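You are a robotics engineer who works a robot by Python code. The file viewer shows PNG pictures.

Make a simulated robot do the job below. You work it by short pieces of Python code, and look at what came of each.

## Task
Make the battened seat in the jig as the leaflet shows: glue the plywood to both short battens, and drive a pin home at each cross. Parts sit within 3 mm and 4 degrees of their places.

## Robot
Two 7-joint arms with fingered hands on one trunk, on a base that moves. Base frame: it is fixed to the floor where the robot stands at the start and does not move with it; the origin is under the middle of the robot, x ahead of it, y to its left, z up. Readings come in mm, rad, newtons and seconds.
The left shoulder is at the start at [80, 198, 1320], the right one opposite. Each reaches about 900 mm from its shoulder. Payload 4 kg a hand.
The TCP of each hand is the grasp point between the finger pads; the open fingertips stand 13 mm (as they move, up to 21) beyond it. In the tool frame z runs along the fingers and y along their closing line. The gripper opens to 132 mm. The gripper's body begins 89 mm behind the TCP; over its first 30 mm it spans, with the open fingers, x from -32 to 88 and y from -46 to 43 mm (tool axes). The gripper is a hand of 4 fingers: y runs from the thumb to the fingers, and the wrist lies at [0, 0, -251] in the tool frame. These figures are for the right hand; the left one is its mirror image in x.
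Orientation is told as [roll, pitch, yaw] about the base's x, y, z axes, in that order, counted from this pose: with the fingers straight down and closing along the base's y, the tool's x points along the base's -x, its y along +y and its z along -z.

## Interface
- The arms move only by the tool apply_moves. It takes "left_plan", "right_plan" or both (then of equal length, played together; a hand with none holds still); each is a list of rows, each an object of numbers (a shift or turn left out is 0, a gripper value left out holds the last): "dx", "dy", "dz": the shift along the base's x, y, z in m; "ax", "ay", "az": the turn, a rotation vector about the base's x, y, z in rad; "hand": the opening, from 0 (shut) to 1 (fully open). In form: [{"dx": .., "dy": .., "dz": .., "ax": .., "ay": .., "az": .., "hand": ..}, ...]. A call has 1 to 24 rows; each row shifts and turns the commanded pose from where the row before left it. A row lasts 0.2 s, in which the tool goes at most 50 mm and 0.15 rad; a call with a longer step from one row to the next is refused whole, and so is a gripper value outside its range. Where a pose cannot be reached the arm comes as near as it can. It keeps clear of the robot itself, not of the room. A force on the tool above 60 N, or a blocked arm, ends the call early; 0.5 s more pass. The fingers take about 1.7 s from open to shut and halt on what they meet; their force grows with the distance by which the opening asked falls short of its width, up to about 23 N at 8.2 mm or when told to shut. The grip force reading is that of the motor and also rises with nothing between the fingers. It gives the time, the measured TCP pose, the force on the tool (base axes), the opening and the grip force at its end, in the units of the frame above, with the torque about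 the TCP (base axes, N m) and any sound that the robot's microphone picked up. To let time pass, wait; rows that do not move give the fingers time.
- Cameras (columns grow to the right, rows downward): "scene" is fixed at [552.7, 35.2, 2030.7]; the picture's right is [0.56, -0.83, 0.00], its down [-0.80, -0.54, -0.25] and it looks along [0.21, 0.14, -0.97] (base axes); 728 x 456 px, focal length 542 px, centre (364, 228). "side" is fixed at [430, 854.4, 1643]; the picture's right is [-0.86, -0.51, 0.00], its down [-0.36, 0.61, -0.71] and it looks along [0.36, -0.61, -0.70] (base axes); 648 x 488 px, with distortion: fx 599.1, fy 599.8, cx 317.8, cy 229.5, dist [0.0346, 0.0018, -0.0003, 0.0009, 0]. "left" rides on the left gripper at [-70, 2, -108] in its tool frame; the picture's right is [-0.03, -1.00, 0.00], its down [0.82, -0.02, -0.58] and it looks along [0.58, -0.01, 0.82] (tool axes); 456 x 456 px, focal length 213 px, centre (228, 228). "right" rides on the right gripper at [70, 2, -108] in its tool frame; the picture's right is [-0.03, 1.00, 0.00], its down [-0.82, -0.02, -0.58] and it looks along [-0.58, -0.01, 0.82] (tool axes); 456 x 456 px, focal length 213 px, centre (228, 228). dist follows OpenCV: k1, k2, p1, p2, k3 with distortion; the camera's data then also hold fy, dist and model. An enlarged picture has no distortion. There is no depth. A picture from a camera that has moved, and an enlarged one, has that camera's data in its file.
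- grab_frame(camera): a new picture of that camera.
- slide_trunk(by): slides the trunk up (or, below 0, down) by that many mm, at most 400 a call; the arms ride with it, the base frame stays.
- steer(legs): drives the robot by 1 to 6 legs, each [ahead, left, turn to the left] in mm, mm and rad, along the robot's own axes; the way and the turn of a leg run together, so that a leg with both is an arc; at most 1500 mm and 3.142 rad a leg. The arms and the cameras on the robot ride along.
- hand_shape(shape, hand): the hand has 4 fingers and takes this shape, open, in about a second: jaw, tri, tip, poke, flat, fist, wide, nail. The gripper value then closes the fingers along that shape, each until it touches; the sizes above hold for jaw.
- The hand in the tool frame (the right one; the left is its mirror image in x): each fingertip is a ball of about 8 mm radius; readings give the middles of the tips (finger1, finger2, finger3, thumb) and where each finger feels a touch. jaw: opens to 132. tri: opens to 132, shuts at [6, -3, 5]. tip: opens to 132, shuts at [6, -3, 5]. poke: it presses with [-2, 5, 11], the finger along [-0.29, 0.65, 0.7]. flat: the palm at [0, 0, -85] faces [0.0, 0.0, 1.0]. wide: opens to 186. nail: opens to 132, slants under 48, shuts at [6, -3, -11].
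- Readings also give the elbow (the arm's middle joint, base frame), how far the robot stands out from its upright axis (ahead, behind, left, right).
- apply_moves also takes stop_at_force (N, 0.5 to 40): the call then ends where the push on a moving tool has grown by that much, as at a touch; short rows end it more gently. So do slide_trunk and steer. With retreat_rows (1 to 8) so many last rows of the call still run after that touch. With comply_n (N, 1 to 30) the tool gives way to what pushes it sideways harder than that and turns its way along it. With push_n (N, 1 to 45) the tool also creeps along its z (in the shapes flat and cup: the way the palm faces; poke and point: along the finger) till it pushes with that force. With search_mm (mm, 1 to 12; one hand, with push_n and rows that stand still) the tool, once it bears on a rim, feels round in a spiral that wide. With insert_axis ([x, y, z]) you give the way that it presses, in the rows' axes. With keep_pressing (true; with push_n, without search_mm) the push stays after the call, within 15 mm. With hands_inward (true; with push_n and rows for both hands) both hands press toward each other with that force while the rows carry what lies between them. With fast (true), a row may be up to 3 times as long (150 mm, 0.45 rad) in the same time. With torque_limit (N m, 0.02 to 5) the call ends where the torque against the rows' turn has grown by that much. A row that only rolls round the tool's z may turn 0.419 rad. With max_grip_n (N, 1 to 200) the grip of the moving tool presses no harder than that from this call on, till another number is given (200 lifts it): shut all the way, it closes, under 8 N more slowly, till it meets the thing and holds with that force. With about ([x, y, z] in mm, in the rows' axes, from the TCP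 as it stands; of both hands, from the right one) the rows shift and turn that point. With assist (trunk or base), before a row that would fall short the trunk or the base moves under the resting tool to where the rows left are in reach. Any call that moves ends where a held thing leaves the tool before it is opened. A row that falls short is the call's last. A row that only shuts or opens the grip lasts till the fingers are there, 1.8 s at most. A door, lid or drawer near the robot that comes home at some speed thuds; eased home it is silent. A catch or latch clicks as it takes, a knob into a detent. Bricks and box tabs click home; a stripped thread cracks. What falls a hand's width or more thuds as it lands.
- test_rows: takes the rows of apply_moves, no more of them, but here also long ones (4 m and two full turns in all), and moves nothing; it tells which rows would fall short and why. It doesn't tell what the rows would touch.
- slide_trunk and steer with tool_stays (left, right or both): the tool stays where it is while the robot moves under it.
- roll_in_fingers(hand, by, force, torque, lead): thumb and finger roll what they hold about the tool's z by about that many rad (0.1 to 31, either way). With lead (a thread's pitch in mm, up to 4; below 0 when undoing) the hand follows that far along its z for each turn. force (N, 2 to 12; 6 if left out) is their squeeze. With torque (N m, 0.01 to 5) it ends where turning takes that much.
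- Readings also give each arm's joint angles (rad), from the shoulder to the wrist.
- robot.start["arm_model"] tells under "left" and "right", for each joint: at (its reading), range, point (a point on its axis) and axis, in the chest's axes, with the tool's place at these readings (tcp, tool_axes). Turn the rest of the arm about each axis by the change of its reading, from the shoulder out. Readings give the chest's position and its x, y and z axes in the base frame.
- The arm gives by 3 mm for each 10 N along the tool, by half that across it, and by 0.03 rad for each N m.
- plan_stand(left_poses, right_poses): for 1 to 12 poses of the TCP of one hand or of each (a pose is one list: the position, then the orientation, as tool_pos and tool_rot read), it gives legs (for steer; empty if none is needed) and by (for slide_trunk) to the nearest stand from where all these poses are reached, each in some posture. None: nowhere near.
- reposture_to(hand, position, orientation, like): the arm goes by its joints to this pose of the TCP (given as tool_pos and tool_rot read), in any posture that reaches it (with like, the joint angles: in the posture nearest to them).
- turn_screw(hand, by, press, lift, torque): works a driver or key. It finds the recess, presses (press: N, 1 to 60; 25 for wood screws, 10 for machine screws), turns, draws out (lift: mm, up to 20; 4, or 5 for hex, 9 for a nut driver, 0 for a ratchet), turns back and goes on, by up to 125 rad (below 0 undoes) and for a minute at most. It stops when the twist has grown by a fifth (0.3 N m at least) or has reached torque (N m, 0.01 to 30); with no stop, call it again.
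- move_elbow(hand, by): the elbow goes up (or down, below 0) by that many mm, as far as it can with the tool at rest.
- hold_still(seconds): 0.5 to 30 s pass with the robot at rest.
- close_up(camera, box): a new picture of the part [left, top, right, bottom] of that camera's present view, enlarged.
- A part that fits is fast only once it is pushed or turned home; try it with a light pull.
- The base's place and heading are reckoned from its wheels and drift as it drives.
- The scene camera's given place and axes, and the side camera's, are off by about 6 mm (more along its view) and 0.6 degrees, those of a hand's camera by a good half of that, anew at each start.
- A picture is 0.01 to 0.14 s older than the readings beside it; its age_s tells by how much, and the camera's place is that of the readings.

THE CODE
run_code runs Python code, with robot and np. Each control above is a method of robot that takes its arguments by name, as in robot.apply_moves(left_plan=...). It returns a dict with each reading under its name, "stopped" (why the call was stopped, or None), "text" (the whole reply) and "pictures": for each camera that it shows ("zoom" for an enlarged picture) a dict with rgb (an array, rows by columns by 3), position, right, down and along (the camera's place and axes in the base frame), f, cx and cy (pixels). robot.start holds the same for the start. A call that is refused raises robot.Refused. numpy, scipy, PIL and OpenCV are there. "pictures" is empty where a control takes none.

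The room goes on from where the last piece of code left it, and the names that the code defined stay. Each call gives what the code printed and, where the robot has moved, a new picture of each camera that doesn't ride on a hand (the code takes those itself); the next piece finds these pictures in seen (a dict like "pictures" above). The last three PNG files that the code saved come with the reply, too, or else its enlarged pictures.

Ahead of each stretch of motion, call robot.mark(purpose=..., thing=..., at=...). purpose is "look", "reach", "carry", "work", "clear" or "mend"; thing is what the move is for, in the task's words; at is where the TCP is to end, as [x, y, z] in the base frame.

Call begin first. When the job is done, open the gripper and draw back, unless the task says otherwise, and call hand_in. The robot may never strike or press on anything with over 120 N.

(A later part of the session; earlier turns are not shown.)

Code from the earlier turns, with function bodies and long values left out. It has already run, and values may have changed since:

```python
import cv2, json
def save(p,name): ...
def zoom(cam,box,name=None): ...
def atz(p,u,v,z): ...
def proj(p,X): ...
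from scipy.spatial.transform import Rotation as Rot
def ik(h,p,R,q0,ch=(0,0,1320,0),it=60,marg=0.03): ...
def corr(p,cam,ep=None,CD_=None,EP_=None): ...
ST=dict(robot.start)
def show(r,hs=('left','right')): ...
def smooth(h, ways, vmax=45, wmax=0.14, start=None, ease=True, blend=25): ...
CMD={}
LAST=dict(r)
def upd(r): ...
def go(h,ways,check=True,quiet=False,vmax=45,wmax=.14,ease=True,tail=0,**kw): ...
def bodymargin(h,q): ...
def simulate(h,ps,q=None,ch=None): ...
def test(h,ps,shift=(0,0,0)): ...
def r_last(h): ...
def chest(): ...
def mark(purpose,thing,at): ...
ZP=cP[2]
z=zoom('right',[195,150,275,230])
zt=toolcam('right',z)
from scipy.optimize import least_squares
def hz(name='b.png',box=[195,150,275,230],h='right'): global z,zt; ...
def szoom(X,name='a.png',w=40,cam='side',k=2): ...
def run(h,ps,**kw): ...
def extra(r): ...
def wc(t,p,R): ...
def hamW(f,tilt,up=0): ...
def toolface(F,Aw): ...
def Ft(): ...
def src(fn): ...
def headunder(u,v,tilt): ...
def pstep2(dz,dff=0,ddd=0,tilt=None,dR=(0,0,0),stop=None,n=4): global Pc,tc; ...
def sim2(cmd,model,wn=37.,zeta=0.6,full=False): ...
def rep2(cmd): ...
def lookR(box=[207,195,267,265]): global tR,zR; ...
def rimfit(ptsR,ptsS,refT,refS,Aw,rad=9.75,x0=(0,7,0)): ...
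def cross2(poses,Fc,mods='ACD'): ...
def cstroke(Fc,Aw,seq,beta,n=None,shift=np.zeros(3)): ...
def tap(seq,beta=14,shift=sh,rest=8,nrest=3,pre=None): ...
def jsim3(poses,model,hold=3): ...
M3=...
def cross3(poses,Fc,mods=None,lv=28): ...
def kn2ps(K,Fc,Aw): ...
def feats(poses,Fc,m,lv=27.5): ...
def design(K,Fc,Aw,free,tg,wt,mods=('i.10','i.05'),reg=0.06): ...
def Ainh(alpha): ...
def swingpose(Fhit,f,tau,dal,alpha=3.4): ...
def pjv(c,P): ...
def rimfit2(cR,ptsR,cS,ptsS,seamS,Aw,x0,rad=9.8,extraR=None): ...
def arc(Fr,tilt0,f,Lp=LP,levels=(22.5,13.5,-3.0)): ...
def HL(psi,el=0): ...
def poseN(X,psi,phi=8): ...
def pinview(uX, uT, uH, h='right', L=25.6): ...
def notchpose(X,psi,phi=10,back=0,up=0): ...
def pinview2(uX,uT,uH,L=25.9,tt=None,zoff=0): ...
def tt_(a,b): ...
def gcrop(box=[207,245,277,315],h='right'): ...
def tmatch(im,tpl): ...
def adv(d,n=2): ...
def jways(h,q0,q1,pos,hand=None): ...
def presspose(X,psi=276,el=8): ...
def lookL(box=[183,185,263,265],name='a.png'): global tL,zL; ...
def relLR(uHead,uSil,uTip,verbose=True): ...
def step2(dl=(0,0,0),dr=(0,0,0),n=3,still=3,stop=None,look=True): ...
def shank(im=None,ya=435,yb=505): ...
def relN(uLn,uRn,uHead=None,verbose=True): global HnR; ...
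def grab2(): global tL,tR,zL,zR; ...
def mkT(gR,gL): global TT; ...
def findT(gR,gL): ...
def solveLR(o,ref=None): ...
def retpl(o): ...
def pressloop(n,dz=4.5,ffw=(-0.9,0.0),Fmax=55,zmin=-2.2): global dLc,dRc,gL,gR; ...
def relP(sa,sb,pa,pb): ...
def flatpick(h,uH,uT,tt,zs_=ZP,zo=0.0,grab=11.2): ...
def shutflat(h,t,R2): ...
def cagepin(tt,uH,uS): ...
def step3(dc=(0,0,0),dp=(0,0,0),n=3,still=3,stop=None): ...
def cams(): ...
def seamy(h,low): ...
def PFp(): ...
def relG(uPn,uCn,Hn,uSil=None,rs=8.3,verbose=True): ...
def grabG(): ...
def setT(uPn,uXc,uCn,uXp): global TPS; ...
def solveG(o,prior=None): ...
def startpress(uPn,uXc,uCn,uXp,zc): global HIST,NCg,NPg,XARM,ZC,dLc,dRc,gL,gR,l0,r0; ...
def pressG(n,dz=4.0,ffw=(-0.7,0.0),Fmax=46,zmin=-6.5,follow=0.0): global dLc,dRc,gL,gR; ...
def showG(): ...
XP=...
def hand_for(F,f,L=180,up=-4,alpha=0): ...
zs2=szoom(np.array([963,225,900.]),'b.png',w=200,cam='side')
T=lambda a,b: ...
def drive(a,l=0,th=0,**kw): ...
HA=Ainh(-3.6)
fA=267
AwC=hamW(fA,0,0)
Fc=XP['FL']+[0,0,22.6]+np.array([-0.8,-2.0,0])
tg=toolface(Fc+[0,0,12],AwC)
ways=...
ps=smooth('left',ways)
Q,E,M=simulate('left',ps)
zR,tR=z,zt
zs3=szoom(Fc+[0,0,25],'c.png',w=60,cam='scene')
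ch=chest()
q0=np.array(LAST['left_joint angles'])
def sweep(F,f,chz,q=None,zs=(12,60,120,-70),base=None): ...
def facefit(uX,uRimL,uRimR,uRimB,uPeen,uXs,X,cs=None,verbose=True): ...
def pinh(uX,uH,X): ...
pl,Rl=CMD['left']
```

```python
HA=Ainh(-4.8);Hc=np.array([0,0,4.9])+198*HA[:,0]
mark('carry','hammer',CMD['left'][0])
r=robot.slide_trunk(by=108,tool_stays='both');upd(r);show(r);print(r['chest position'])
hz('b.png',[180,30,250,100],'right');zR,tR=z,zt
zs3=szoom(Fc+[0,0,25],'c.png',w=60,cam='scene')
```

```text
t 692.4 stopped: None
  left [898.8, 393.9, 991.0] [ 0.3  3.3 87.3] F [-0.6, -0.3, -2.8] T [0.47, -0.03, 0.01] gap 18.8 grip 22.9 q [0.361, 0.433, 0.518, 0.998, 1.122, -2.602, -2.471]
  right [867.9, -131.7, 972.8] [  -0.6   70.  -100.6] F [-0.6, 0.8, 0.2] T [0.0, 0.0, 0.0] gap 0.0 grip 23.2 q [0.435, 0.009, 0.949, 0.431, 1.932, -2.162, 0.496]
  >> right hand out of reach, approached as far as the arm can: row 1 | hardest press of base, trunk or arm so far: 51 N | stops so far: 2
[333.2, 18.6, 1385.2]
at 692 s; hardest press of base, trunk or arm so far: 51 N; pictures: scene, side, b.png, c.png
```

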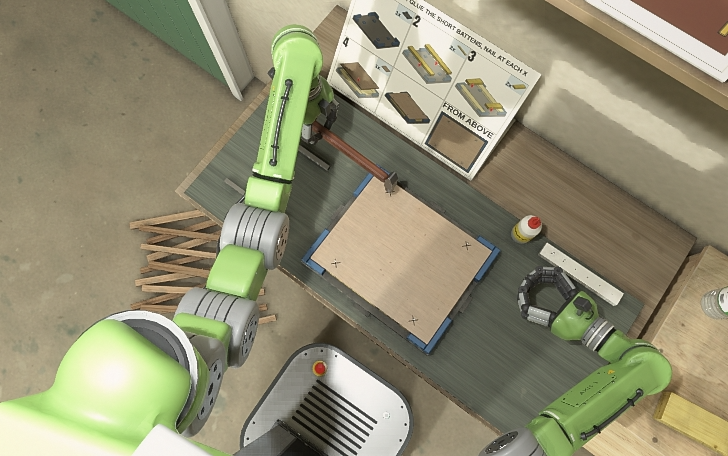

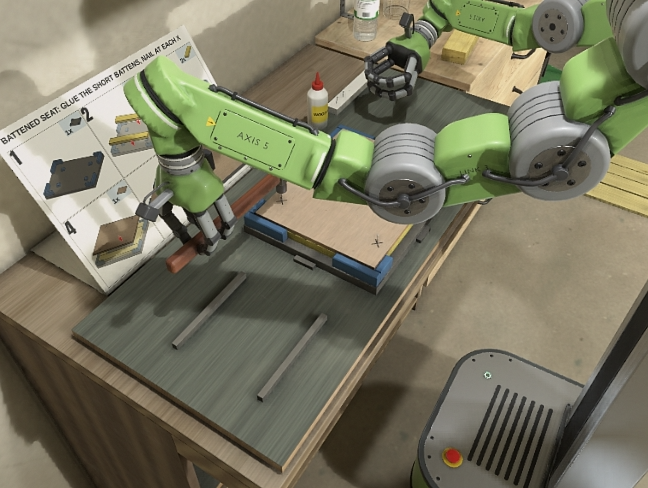

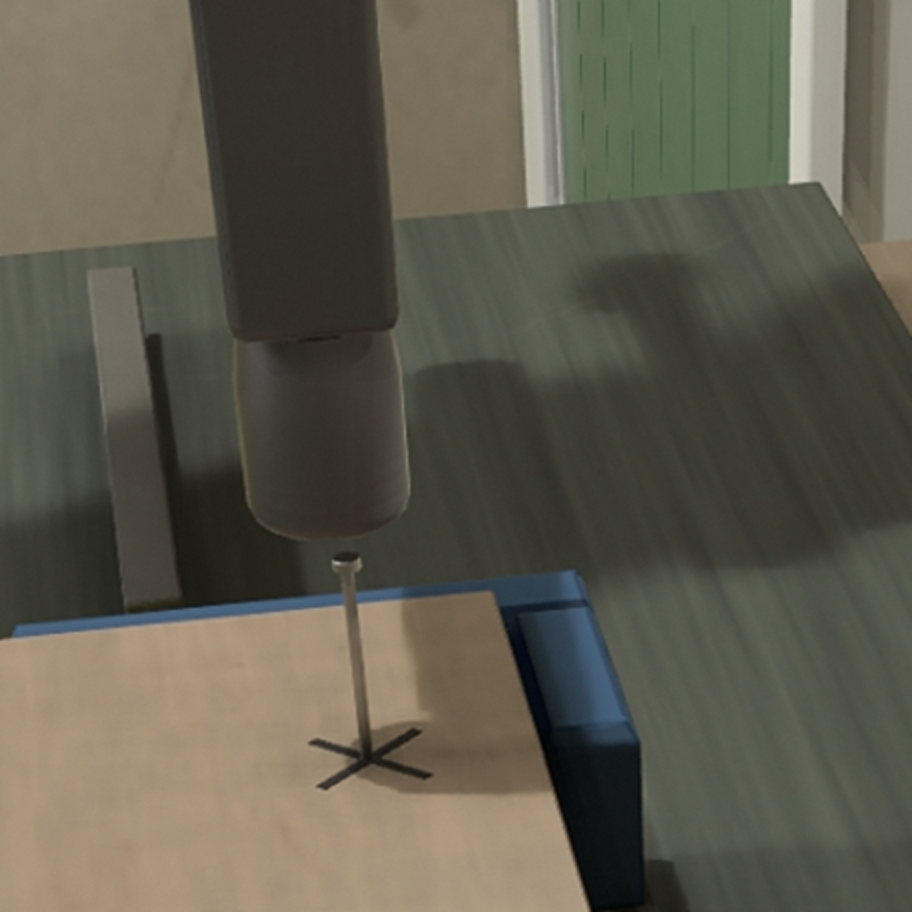

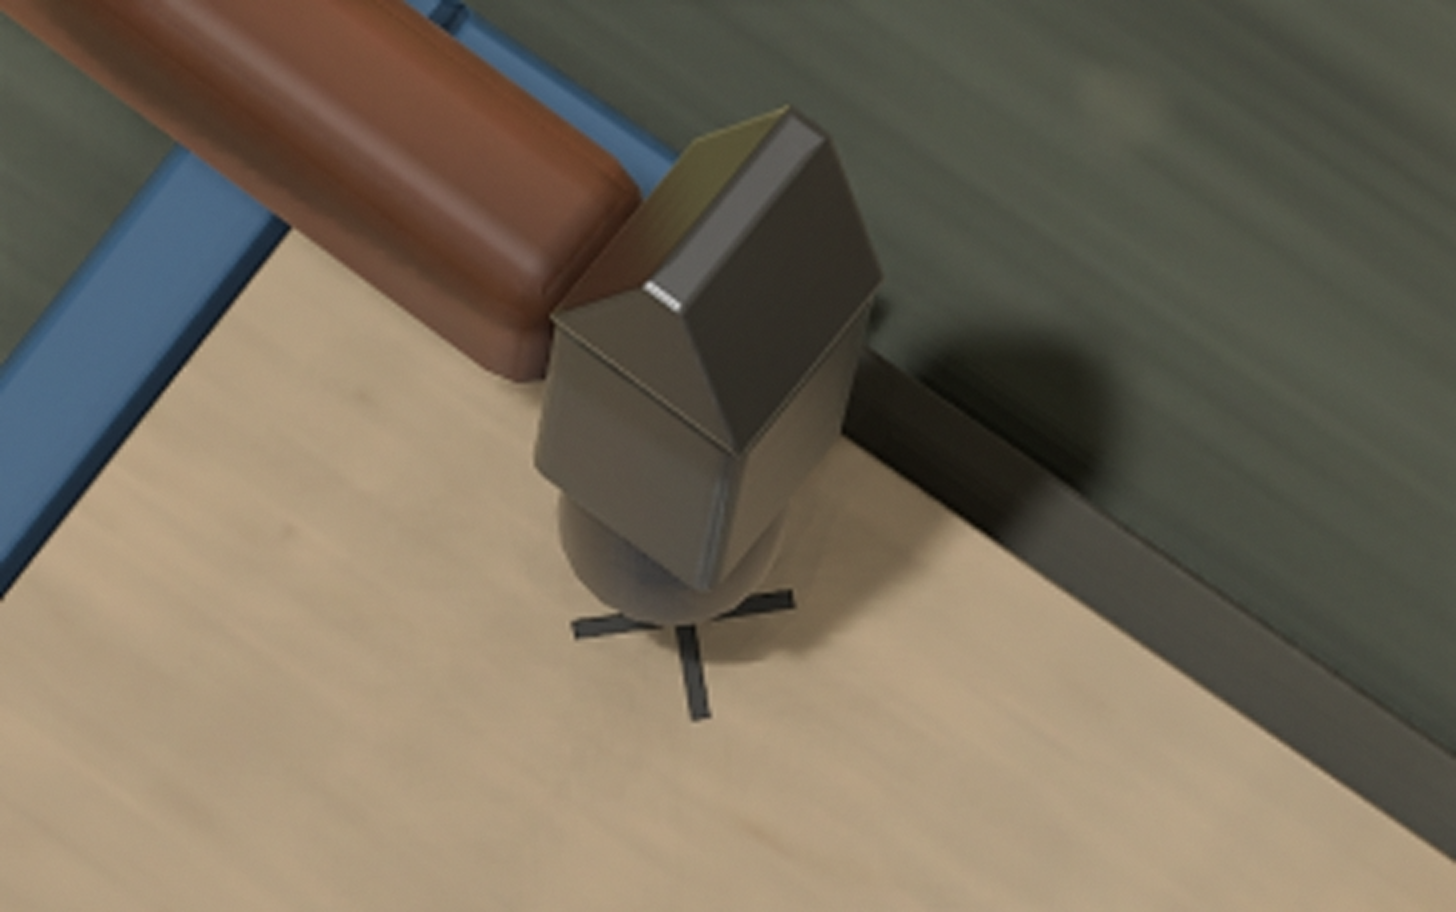

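```python
def trunk(by):
    c0={h:(CMD[h][0].copy(),CMD[h][1].copy()) for h in CMD};z0=LAST['chest position'][2];rd={h:r_last(h)[0] for h in CMD}
    r=robot.slide_trunk(by=by);upd(r);show(r);dz=r['chest position'][2]-z0;print(dz,{h:(r_last(h)[0]-rd[h]).round(1) for h in CMD})
    for h in CMD: CMD[h]=(c0[h][0]+[0,0,dz],c0[h][1])
    return r
mark('carry','hammer',CMD['left'][0]+[0,0,72])
r=trunk(72)
fA=278;AwC=hamW(fA,0,-2);XC=XP['FL'];offF=np.array([-0.9,2.6,-2.0])
tg=toolface(XC+[0,0,22.3+14]-offF,AwC)
r=go('left',[(tg[0]+[0,0,12],tg[1],None,30),(tg[0],tg[1],None,12)],tail=2)
hz('b.png',[180,45,260,125],'right');zR,tR=z,zt
zs3=szoom(Fc+[0,0,25],'c.png',w=60,cam='scene')
```

```text
t 693.5 stopped: None
  left [898.3, 392.9, 1035.6] [ 0.3  3.3 87.3] F [0.0, -0.4, -1.4] T [0.4, -0.01, 0.0] gap 18.9 grip 23.3 q [0.361, 0.433, 0.52, 1.002, 1.129, -2.611, -2.464]
  right [868.6, -130.8, 1017.7] [  -0.7   70.1 -100.7] F [0.2, -0.2, -0.3] T [0.0, -0.04, -0.01] gap 0.0 grip 23.8 q [0.433, 0.009, 0.955, 0.428, 1.932, -2.161, 0.496]
  >> right hand out of reach, approached as far as the arm can: row 1 | hardest press of base, trunk or arm so far: 51 N | stops so far: 2
44.59999999999991 {'left': array([-0.5, -1. , 44.6]), 'right': array([ 0.7,  0.9, 44.9])}
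t 694.8 stopped: None
  left [860.7, 392.8, 988.8] [ 0.4  6.4 98.1] F [-0.8, 0.0, -2.5] T [0.43, 0.06, 0.0] gap 18.8 grip 23.2 q [0.417, 0.278, 0.524, 1.096, 1.103, -2.505, -2.4]
  >> left joints allow a turn about the tool's z of: [0.698, -5.76] | hardest press of base, trunk or arm so far: 51 N | stops so far: 2
  cmd [860.3 389.7 989.3] read-cmd [-2.9 -0.1 -0.5] cam-cmd [ 0.1 -0.6 -1.7] [0.32 0.42 0.17] meanF [-0.06, 0.43, -2.9]
at 695 s; hardest press of base, trunk or arm so far: 51 N; pictures: scene, side, b.png, c.png
```

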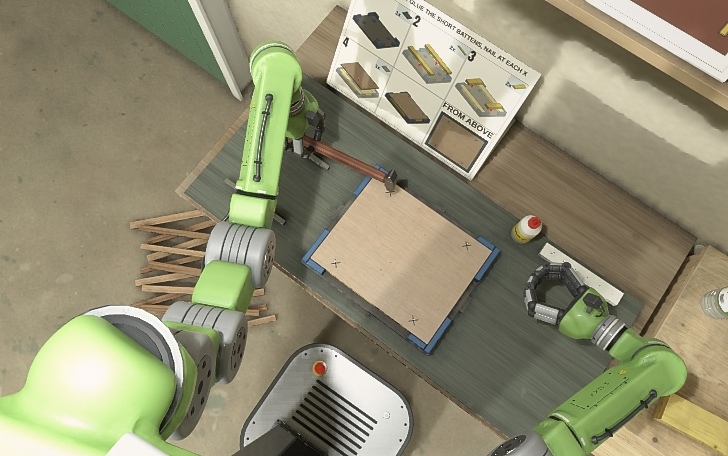

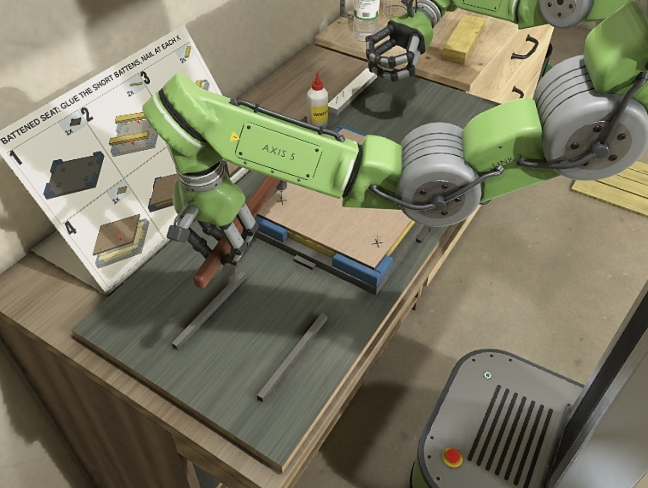

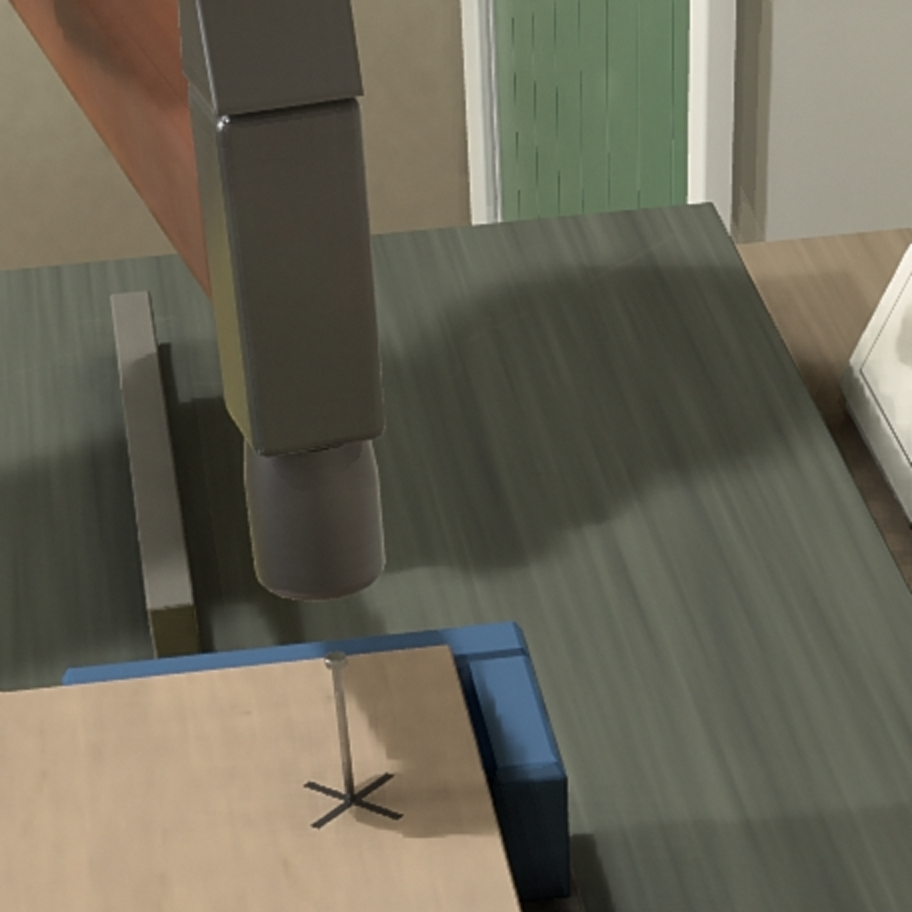

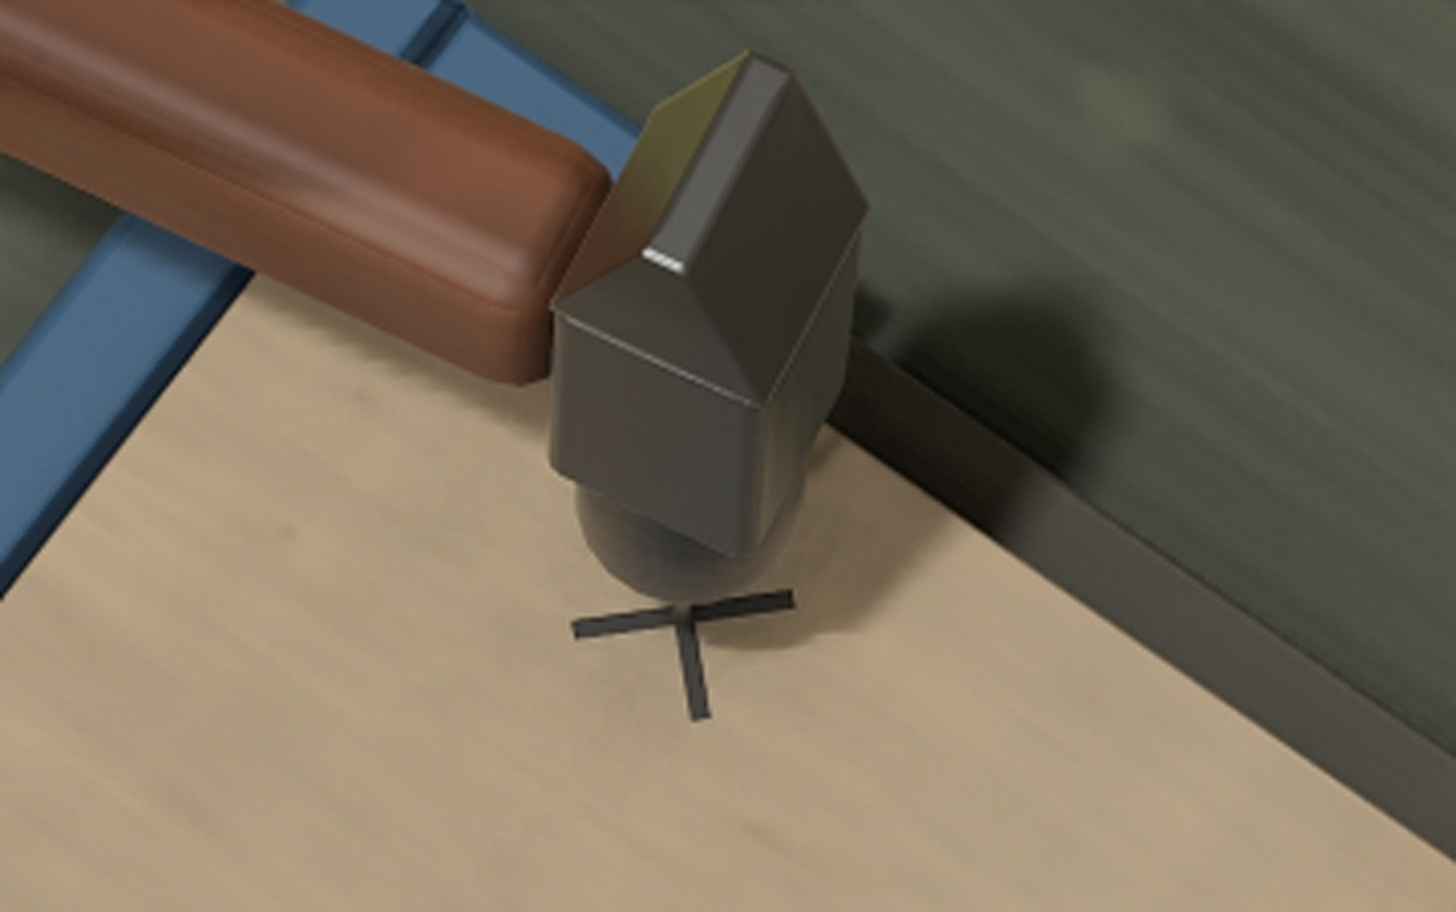

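```python
x=facefit((352,800),(253,565),(385,558),(320,601),(717,160),(684,615),XC);print('pin',pinh((352,800),(335,657),XC))
pl,Rl=CMD['left'];print('by command',(pl+Rl@Ft()-XC).round(1));offF=x-(pl+Rl@Ft()-XC);print('offF',offF.round(1),chest())
B=np.eye(3)
AwC=hamW(fA,0,1.0);Fc=XC+[0,0,22.3]-offF
for zk in([14,78,-58,79,22,14],[14,80,-70,80,22,14],[14,100,100,-50,100,22,14]):
    K=np.array([[0,0,z_] for z_ in zk],float);print(zk);cross3(kn2ps(K,Fc,AwC),Fc,mods=('i.10','i.05','z.10'))
print(test('left',kn2ps([[0,0,100],[0,0,-75]],Fc,AwC))['text'][:100])
```

```text
face-cross [-1.6  0.  34.5] res [-0.4  0.2  0.1 -0.3]
pin 22.371105976903063
by command [ 0.9 -2.6 38.3]
offF [-2.5  2.6 -3.8] (np.float64(331.4047892468811), np.float64(15.325587601114309), np.float64(1429.9000000000003), np.float64(0.6057874209350944))
[14, 78, -58, 79, 22, 14]
i.10 top [ 2.  0. 53.] nails [ 5.9 -0.1] hit [ 4.  -1.9] v [-0.07 -0.03 -0.39] bot [ -0.8  -3.5 -12.9] leave [-3.1 -4.7]
i.05 top [ 4.  1. 56.] nails [7.6 0.5] hit [ 3.6 -2. ] v [-0.13 -0.06 -0.5 ] bot [ -5.3  -5.4 -18.6] leave [-5.4 -5.8]
z.10 top [ 2. -0. 48.] nails [ 5.2 -0.3] hit [ 2.1 -2.6] v [-0.06 -0.02 -0.18] bot [ 0.  -3.  -4.7] leave [-2.  -4.2]
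[14, 80, -70, 80, 22, 14]
i.10 top [ 2. -0. 54.] nails [ 6.7 -0.3] hit [ 5.8 -1.9] v [-0.06 -0.04 -0.5 ] bot [ -0.5  -4.1 -20. ] leave [-2.9 -5.4]
i.05 top [ 5.  1. 57.] nails [8.7 0.4] hit [ 5.6 -2. ] v [-0.12 -0.06 -0.6 ] bot [ -5.5  -6.2 -26.1] leave [-4.9 -6.3]
z.10 top [ 2. -0. 49.] nails [ 5.9 -0.5] hit [ 4.1 -2.7] v [-0.08 -0.03 -0.31] bot [  0.4  -3.6 -10.8] leave [-2. -5.]
[14, 100, 100, -50, 100, 22, 14]
i.10 no hit [-1.4 -4.4  0.1]
i.05 top [ 2.  1. 97.] nails [ 5.8 -1.6] hit [-1.7 -4.9] v [-0.15 -0.06 -0.33] bot [-5.8 -6.3 -6.2] leave [-6.8 -6.3]
z.10 no hit [-0.1 -3.7 10.8]
every row is in reach
left fingertips at the last pose, as now bent (base frame): [[848.0, 406.0, 90
at 695 s; hardest press of base, trunk or arm so far: 51 N; pictures: scene, side
```

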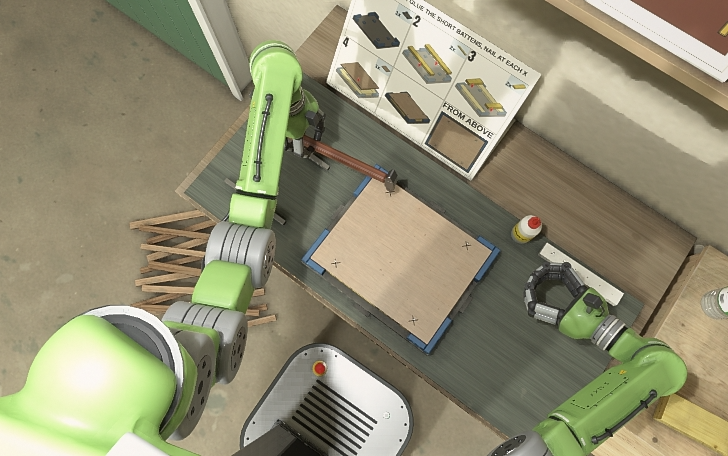

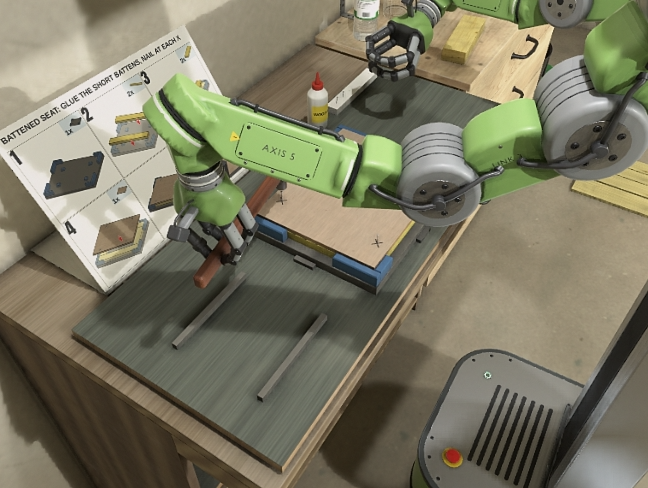

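```python
K=np.array([[0,0,z_] for z_ in [14,80,-65,80,22,14]],float)
K=design(K,Fc,AwC,[1,2,3],[[0]*5,[0]*5],[[0,1,.7,.5,0]]*2);print(K.round(1));cross3(kn2ps(K,Fc,AwC),Fc,mods=('i.10','i.05'))
print(np.linalg.norm(np.diff(K,axis=0),axis=1).round(1))
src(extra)
p0=kn2ps([K[0]],Fc,AwC)[0];pl,Rl=CMD['left']
ps=[((pl+p0[0])/2,Rot.from_matrix([Rl,p0[1]]).mean().as_matrix()),p0]+kn2ps(K[1:],Fc,AwC)+kn2ps([K[-1]]*2,Fc,AwC)
mark('work','pin (far left cross)',toolface(Fc,AwC)[0])
t0=ST['t'];r=run('left',ps,fast=True);print('rows',len(ps),'dt',round(r['t']-t0,2),extra(r),r['chest position'])
hz('b.png',[180,45,260,125],'right');zR,tR=z,zt
zs3=szoom(XC+[0,0,47],'c.png',w=60,cam='scene')
```

```text
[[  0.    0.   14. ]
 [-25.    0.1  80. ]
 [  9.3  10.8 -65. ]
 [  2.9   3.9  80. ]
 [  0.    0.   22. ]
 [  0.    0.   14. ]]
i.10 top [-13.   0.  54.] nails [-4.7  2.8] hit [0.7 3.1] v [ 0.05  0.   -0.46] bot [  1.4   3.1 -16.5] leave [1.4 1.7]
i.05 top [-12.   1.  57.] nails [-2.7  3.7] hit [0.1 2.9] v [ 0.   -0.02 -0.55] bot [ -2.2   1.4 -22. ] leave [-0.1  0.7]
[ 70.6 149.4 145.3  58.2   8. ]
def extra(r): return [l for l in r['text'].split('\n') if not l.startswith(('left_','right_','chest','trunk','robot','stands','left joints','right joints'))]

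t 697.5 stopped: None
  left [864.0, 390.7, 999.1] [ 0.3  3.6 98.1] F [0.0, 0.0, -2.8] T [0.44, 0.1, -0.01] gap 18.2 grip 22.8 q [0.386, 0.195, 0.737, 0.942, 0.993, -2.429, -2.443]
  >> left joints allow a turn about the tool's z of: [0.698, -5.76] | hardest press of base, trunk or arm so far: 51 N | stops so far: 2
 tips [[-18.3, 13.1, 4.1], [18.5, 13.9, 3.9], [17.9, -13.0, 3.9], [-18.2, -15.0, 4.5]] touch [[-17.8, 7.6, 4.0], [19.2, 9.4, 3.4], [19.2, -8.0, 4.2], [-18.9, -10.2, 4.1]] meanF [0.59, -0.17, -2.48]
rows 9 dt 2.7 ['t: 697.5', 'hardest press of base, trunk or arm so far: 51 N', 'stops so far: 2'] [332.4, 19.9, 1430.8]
at 698 s; hardest press of base, trunk or arm so far: 51 N; pictures: scene, side, b.png, c.png
```

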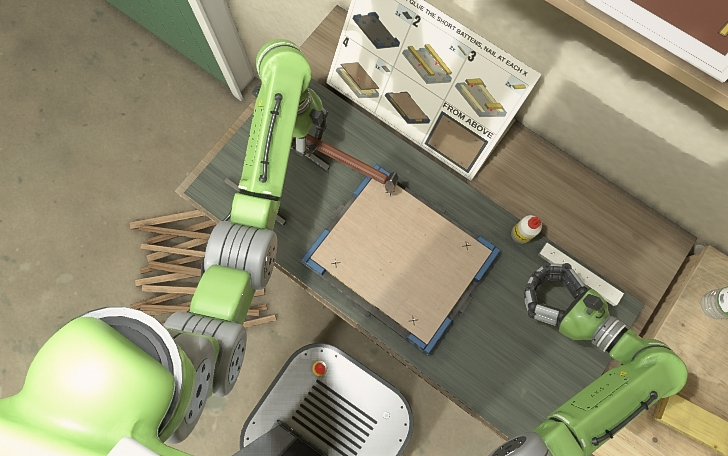

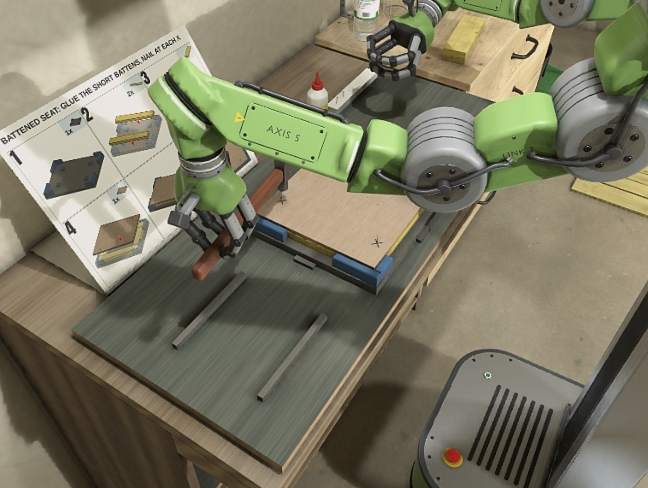

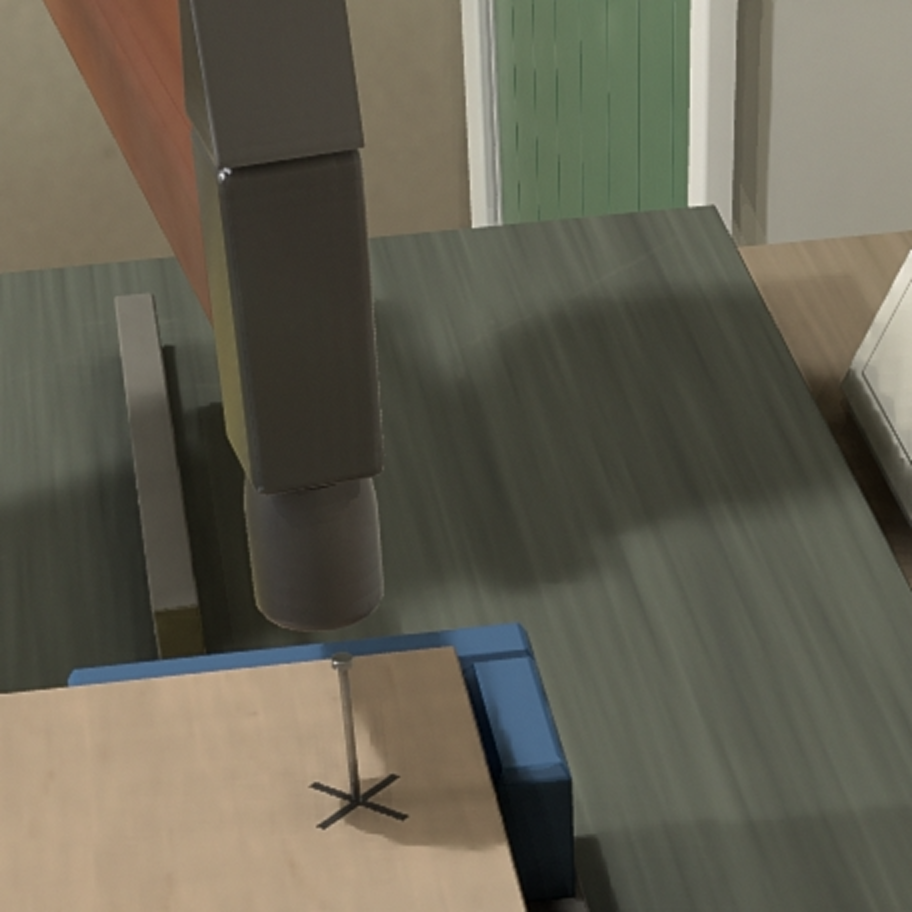

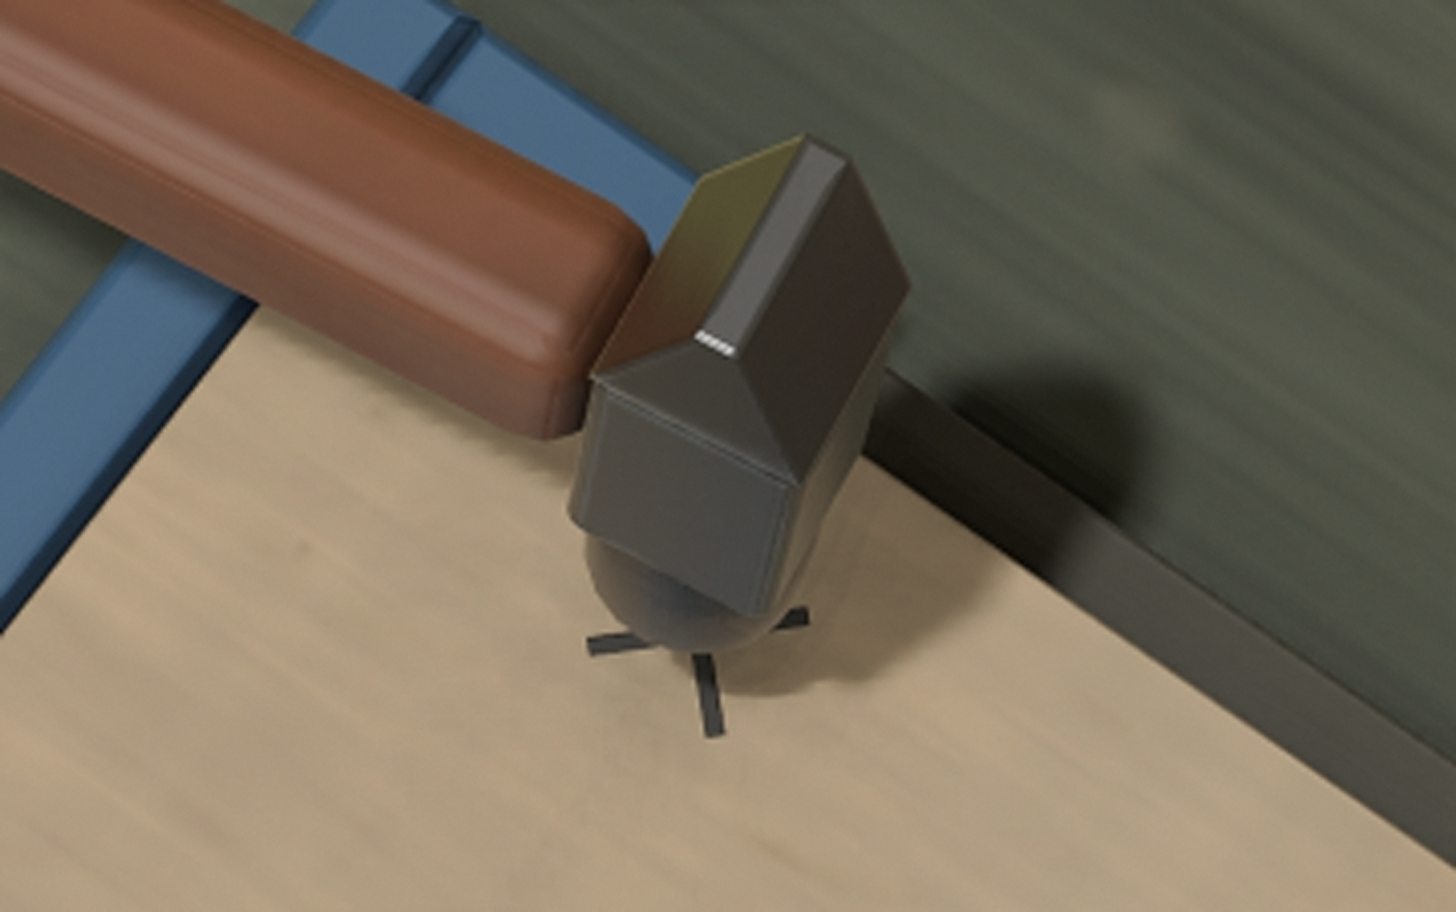

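```python
print('pin',pinh((358,802),(342,659),XC))
x=facefit((358,802),(253,595),(384,588),(319,631),(770,245),(699,633),XC)
pl,Rl=CMD['left'];print('by command',(pl+Rl@Ft()-XC).round(1),'diff',(x-(pl+Rl@Ft()-XC)).round(1))
def k4(K,Fc,f,up0): return [toolface(Fc+np.array(k[:3]),hamW(f,0,up0-np.degrees(k[3]))) for k in K]
def steps(ps): return [(round(float(np.linalg.norm(b[0]-a[0]))),round(float(Rot.from_matrix(b[1]@a[1].T).magnitude()),2)) for a,b in zip(ps[:-1],ps[1:])]
def qsweep(ps):
    q=np.array(ST['left_joint angles'],float);ch=chest();Q=[];E=[]
    for a,b in zip(ps[:1]+ps[:-1],ps):
        for w in (((a[0]+b[0])/2,Rot.from_matrix([a[1],b[1]]).mean().as_matrix()),b):
            q,e1,e2=ik('left',w[0],w[1],q,ch,it=60,marg=.01)
        Q.append(q);E.append(e1+100*e2)
    return np.array(Q),np.array(E)
K=np.array([[0,0,14,0],[0,0,130,.25],[0,0,130,.25],[0,0,-105,-.19],[0,0,130,.25],[0,0,30,.03],[0,0,20,0]],float)
ps=k4(K,Fc,fA,1.0);print(steps(ps));Q,E=qsweep(ps);print(Q.round(2),E.round(1));cross3(ps,Fc,mods=('i.10','i.05','z.10'))
```

```text
pin 22.336777103770647
face-cross [-3.7 -1.  31. ] res [-0.7  0.3  0.3 -0.6]
by command [ 2.5 -2.6 40.1] diff [-6.3  1.6 -9.1]
[(66, 0.25), (0, 0.0), (149, 0.44), (149, 0.44), (56, 0.22), (4, 0.03)]
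[[ 0.39  0.21  0.72  0.94  0.99 -2.42 -2.46]
 [ 0.51  0.27  0.94  0.68  1.43 -2.65 -2.3 ]
 [ 0.51  0.27  0.94  0.68  1.43 -2.65 -2.3 ]
 [ 0.26  0.27  0.37  1.08  0.6  -2.11 -2.57]
 [ 0.51  0.3   0.83  0.8   1.53 -2.76 -2.19]
 [ 0.4   0.3   0.54  1.1   1.14 -2.57 -2.34]
 [ 0.39  0.29  0.53  1.12  1.1  -2.55 -2.35]] [0. 0. 0. 0. 0. 0. 0.]
i.10 top [  2.   2. 122.] nails [10.7 -2.3] hit [ 9.1 -5.7] v [-0.09 -0.13 -0.78] bot [  0.5 -14.2 -28.1] leave [ -1.8 -18.6]
i.05 top [  2.   2. 123.] nails [11.  -1.7] hit [ 7.9 -6.7] v [-0.15 -0.2  -0.86] bot [ -5.7 -21.2 -34.8] leave [ -4.6 -22.3]
z.10 top [  2.   1. 116.] nails [10.5 -3.8] hit [  6.3 -10. ] v [-0.11 -0.12 -0.39] bot [  2.2 -12.9 -11.5] leave [ -0.2 -16.7]
at 698 s; hardest press of base, trunk or arm so far: 51 N; pictures: none, as the robot has not moved
```

```python
offF=np.array([-6.0,1.6,-9.0]);Fc=XC+[0,0,22.3]-offF
def jsim4(poses,model,vlim=None,hold=4,wl=15.,zl=0.35,wv=30.,zv=0.5):
    """joint lag model plus the hammer's give in the fingers; returns time, rigid face path, face path with give"""
    out=jsim3(poses,M3[model],hold=hold);P=np.array([p+R@Ft() for p,R in out]);dt=0.005
    w=np.array([wl,60,wv]);zt_=np.array([zl,.7,zv]);f=P[0].copy();v=np.zeros(3);o=[];V=np.gradient(P,dt,axis=0)
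    for p,vp in zip(P,V):
        for i in range(5): v+=0.001*(w*w*(p-f)+2*zt_*w*(vp-v));f=f+v*0.001
        o.append(f.copy())
    return P,np.array(o)
def rep4(ps,Fc,mods=('i.10','i.05','z.10','z.05')):
    for m in mods:
        P,F=jsim4(ps,m);P=P-Fc;F=F-Fc;kb=P[:,2].argmin()
        if F[:,2].min()>0: print(m,'no hit',P[kb].round(1));continue
        kt=F[:kb,2].argmax();k=kt+np.argmax(F[kt:,2]<=0)
        print(m,'hit',F[k,:2].round(1),'rigid',P[k].round(1),'v',((F[k]-F[k-1])/5).round(2),'bottom',P[kb].round(1))
for zk in([8,45,75,75,-73,-35,40,25],[8,45,75,75,-73,10,50,25],[8,45,60,60,-88,40,40,25]):
    K=np.array([[0,0,z_,0] for z_ in zk],float);print(zk);rep4(k4(K,Fc,fA,1.0),Fc)
print('first blow');K=np.array([[0,0,14,0],[-25,.1,80,0],[9.3,10.8,-65,0],[2.9,3.9,80,0],[0,0,22,0],[0,0,14,0]]);rep4(k4(K,Fc,fA,1.0),Fc)
```

```text
[8, 45, 75, 75, -73, -35, 40, 25]
i.10 hit [ 7.3 -1.5] rigid [ 5.7 -1.4 -1.6] v [ 0.02 -0.02 -0.65] bottom [ -1.8  -2.2 -46.1]
i.05 hit [ 8.1 -1.7] rigid [ 5.1 -1.7 -2.6] v [ 0.   -0.04 -0.72] bottom [ -3.7  -3.2 -48.6]
z.10 hit [ 7.  -2.1] rigid [ 5.  -2.  -0.9] v [ 0.01 -0.02 -0.53] bottom [ -0.7  -2.  -38.4]
z.05 hit [ 7.4 -2.4] rigid [ 4.4 -2.3 -0.1] v [-0.01 -0.04 -0.61] bottom [ -1.1  -2.5 -36.9]
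[8, 45, 75, 75, -73, 10, 50, 25]
i.10 hit [ 7.2 -1.5] rigid [ 5.5 -1.4 -1.3] v [ 0.02 -0.02 -0.64] bottom [ -1.7  -2.8 -33.3]
i.05 hit [ 8.1 -1.8] rigid [ 4.9 -1.7 -2.4] v [-0.   -0.04 -0.71] bottom [ -4.8  -4.2 -37.9]
z.10 hit [ 6.9 -2.1] rigid [ 4.6 -2.  -0.4] v [ 0.   -0.02 -0.51] bottom [ -0.4  -2.7 -23.5]
z.05 hit [ 7.4 -2.4] rigid [ 4.2 -2.3 -0. ] v [-0.01 -0.04 -0.6 ] bottom [ -2.2  -3.6 -25.6]
[8, 45, 60, 60, -88, 40, 40, 25]
i.10 hit [ 6.6 -1.1] rigid [ 6.2 -1.1 -1.9] v [ 0.04 -0.02 -0.64] bottom [ -0.9  -3.3 -40.3]
i.05 hit [ 8.1 -1.2] rigid [ 6.2 -1.2 -4.7] v [ 0.03 -0.04 -0.7 ] bottom [ -4.6  -4.8 -45.3]
z.10 hit [ 6.5 -1.7] rigid [ 6.  -1.6 -1.3] v [ 0.03 -0.02 -0.56] bottom [  0.1  -3.  -29.6]
z.05 hit [ 7.6 -1.9] rigid [ 5.7 -1.8 -3.9] v [ 0.02 -0.04 -0.62] bottom [ -2.4  -4.1 -32.8]
first blow
i.10 hit [-2.8  4.3] rigid [ 0.6  4.2 -0.5] v [ 0.17  0.01 -0.58] bottom [  1.4   4.2 -17.2]
i.05 hit [-1.4  4.1] rigid [ 0.1  4.  -1.7] v [ 0.15 -0.02 -0.68] bottom [ -1.9   2.6 -22.7]
z.10 hit [-1.8  3.4] rigid [-0.4  3.4  0.7] v [ 0.13  0.   -0.43] bottom [ 0.9  3.9 -8.3]
z.05 hit [-1.2  3.2] rigid [-0.6  3.1 -0.5] v [ 0.12 -0.02 -0.56] bottom [ -2.3   2.3 -13.5]
at 698 s; hardest press of base, trunk or arm so far: 51 N; pictures: none, as the robot has not moved
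```

```python
K=np.array([[-2,.5,22,0],[-4,1,48,0],[-5,1,70,0],[-5,1,70,0],[-3,2,-78,0],[2,3,0,0],[0,1,45,0],[0,0,25,0],[0,0,25,0]],float)
ps=k4(K,Fc,fA,1.0);rep4(ps,Fc,('i.10','z.05'))
g=robot.grab_frame(camera='right');print([ (k,g[k]) for k in g if k in('t',)],g['text'][:200])
mark('work','pin (far left cross)',toolface(Fc,AwC)[0])
t0=g.get('t',ST['t']);r=run('left',ps,fast=True);print('rows',len(ps),'dt',round(r['t']-t0,2),extra(r),r['chest position'])
hz('b.png',[180,45,260,125],'right');zR,tR=z,zt
zs3=szoom(XC+[0,0,47],'c.png',w=60,cam='scene')
```

```text
i.10 hit [2.8 0.1] rigid [ 1.9  0.2 -0.7] v [ 0.04 -0.02 -0.65] bottom [ -3.8  -0.8 -39.4]
z.05 hit [ 3.4 -0.9] rigid [ 0.7 -0.8 -2.1] v [ 0.01 -0.04 -0.62] bottom [ -4.6  -1.7 -31.3]
[] taken
t 699.8 stopped: None
  left [866.2, 391.7, 1018.4] [ 0.3  3.6 98.1] F [-0.6, 0.7, -2.4] T [0.41, 0.05, -0.02] gap 18.5 grip 23.0 q [0.384, 0.187, 0.817, 0.901, 1.035, -2.484, -2.4]
  >> left joints allow a turn about the tool's z of: [0.873, -5.76] | hardest press of base, trunk or arm so far: 51 N | stops so far: 2
 tips [[-18.3, 13.1, 4.1], [18.4, 14.4, 3.4], [18.3, -14.0, 4.3], [-17.7, -13.7, 3.9]] touch [[-17.4, 8.1, 3.9], [19.2, 9.1, 3.3], [17.6, -9.0, 3.2], [-17.9, -10.5, 3.8]] meanF None
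rows 9 dt 2.3 ['t: 699.8', 'hardest press of base, trunk or arm so far: 51 N', 'stops so far: 2'] [334.0, 19.7, 1431.3]
at 700 s; hardest press of base, trunk or arm so far: 51 N; pictures: scene, side, b.png, c.png
```

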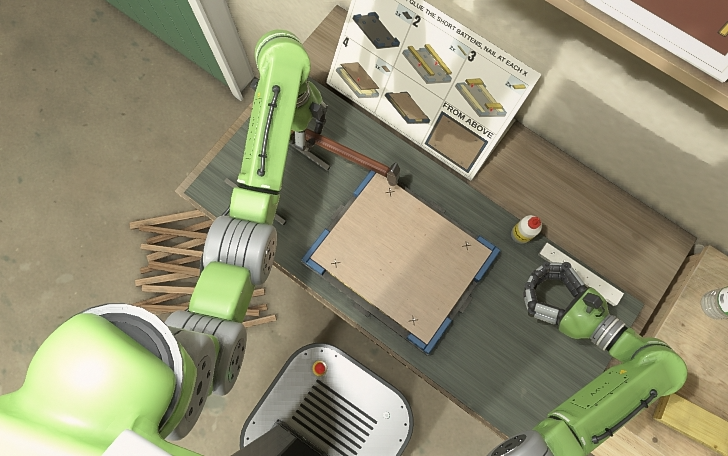

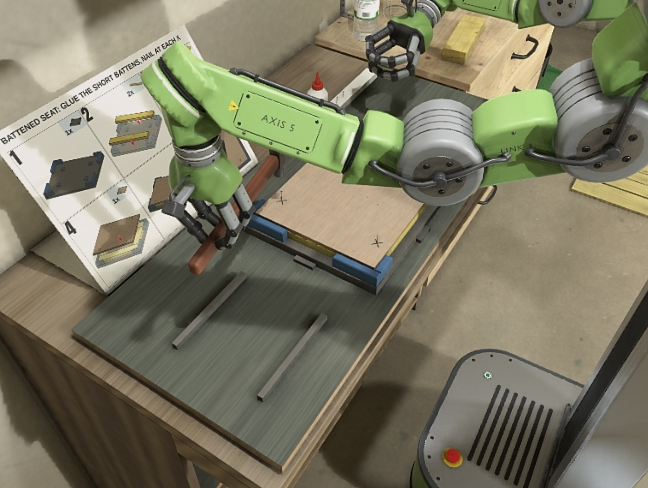

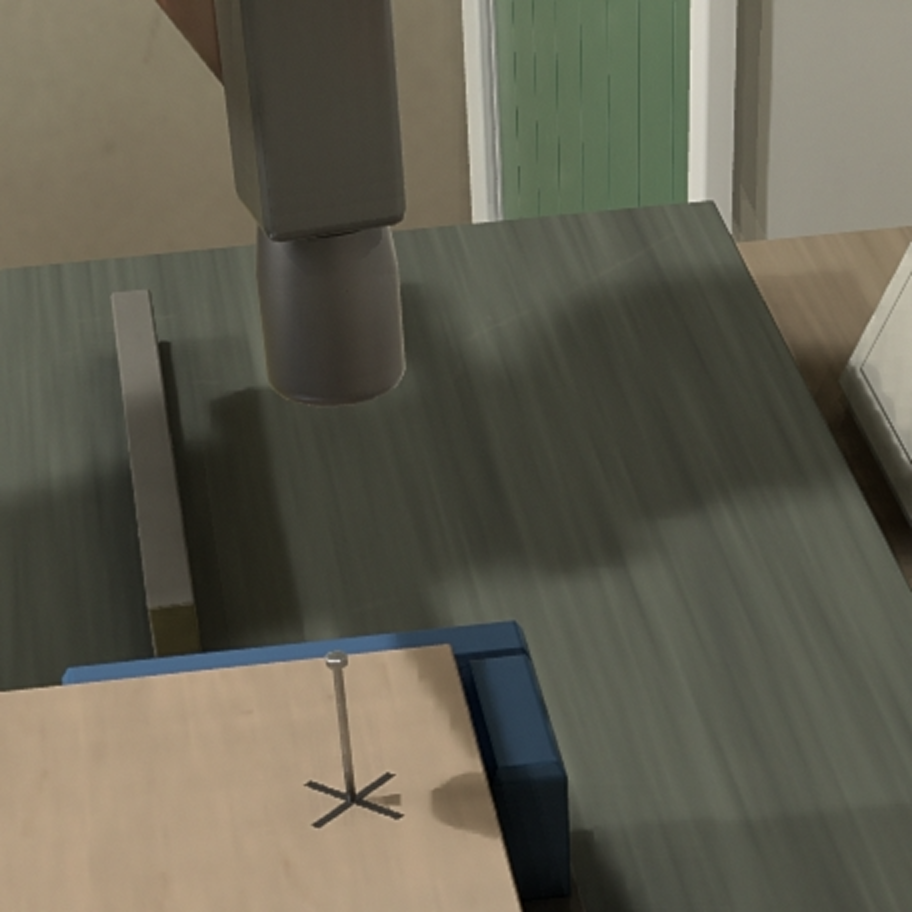

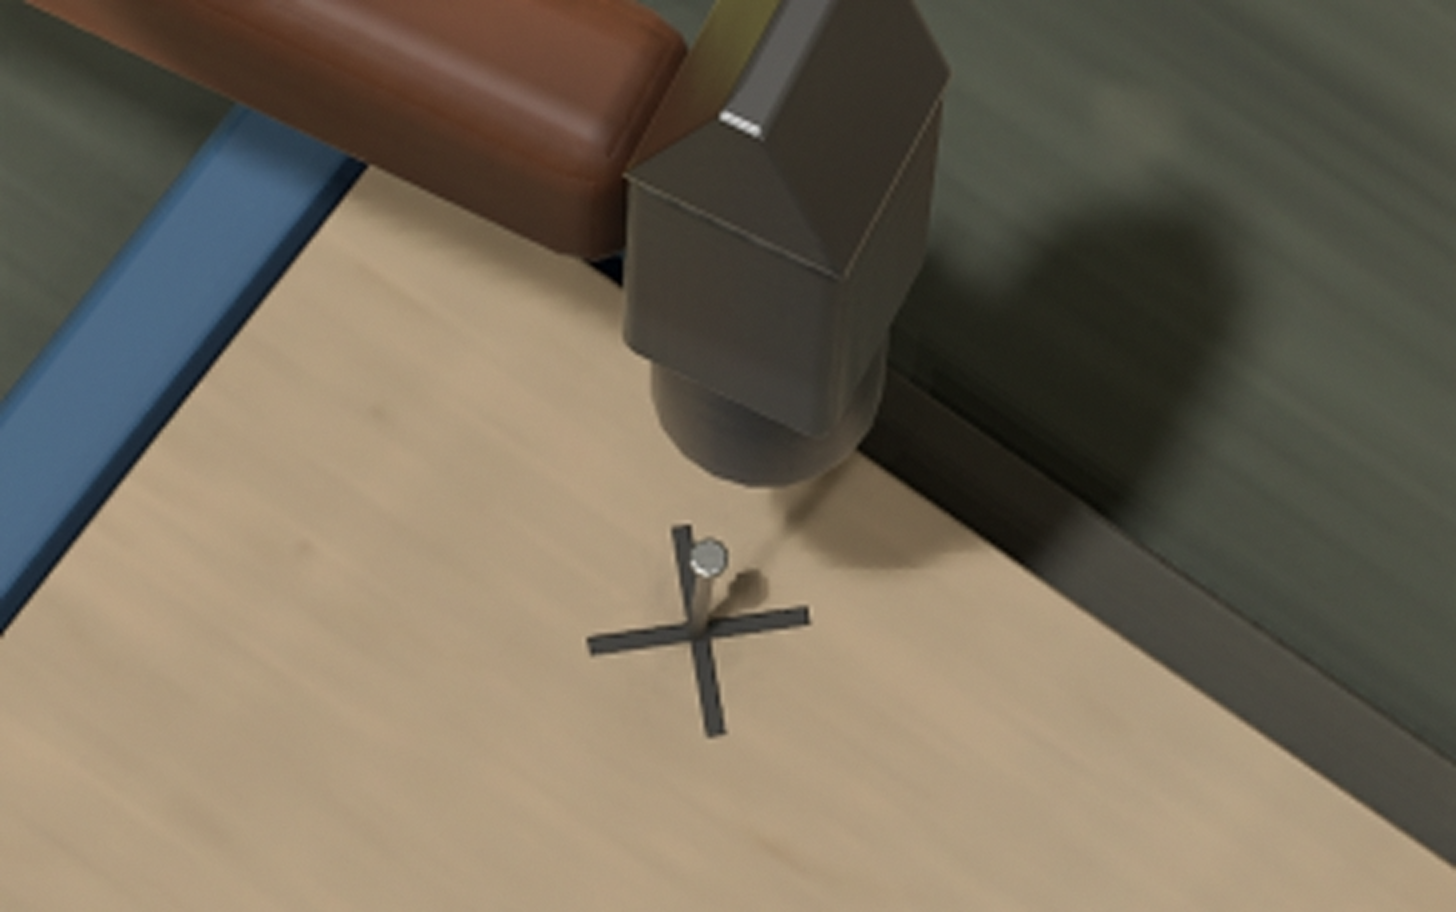

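```python
LOGP=[]
def crop(cam,X,w):
    p0=corr(robot.grab_frame(camera=cam)['pictures'][cam],cam);u=proj(p0,X);H,W=p0['rgb'].shape[:2];h=w*H/W
    return zoom(cam,[float(u[0]-w/2),float(u[1]-h/2),float(u[0]+w/2),float(u[1]+h/2)])
ims=[]
for k in('FL','FR','NL','NR'):
    q=crop('side',XP[k]+[0,0,10],54);LOGP.append((k,'side',ST['t'],q));a=q['rgb'];H,W=a.shape[:2];ims.append(cv2.resize(a[H//2-130:H//2+130,W//2-100:W//2+100],None,fx=2,fy=2,interpolation=cv2.INTER_CUBIC))
save(np.hstack(ims),'a.png')
hz('b.png',[191,93,229,131],'right');zR,tR=z,zt;LOGP.append(('FL','right',ST['t'],z))
print(np.array(zs2['rgb']).shape)
```

```text
(488, 648, 3)
at 700 s; hardest press of base, trunk or arm so far: 51 N; pictures: a.png, b.png
```

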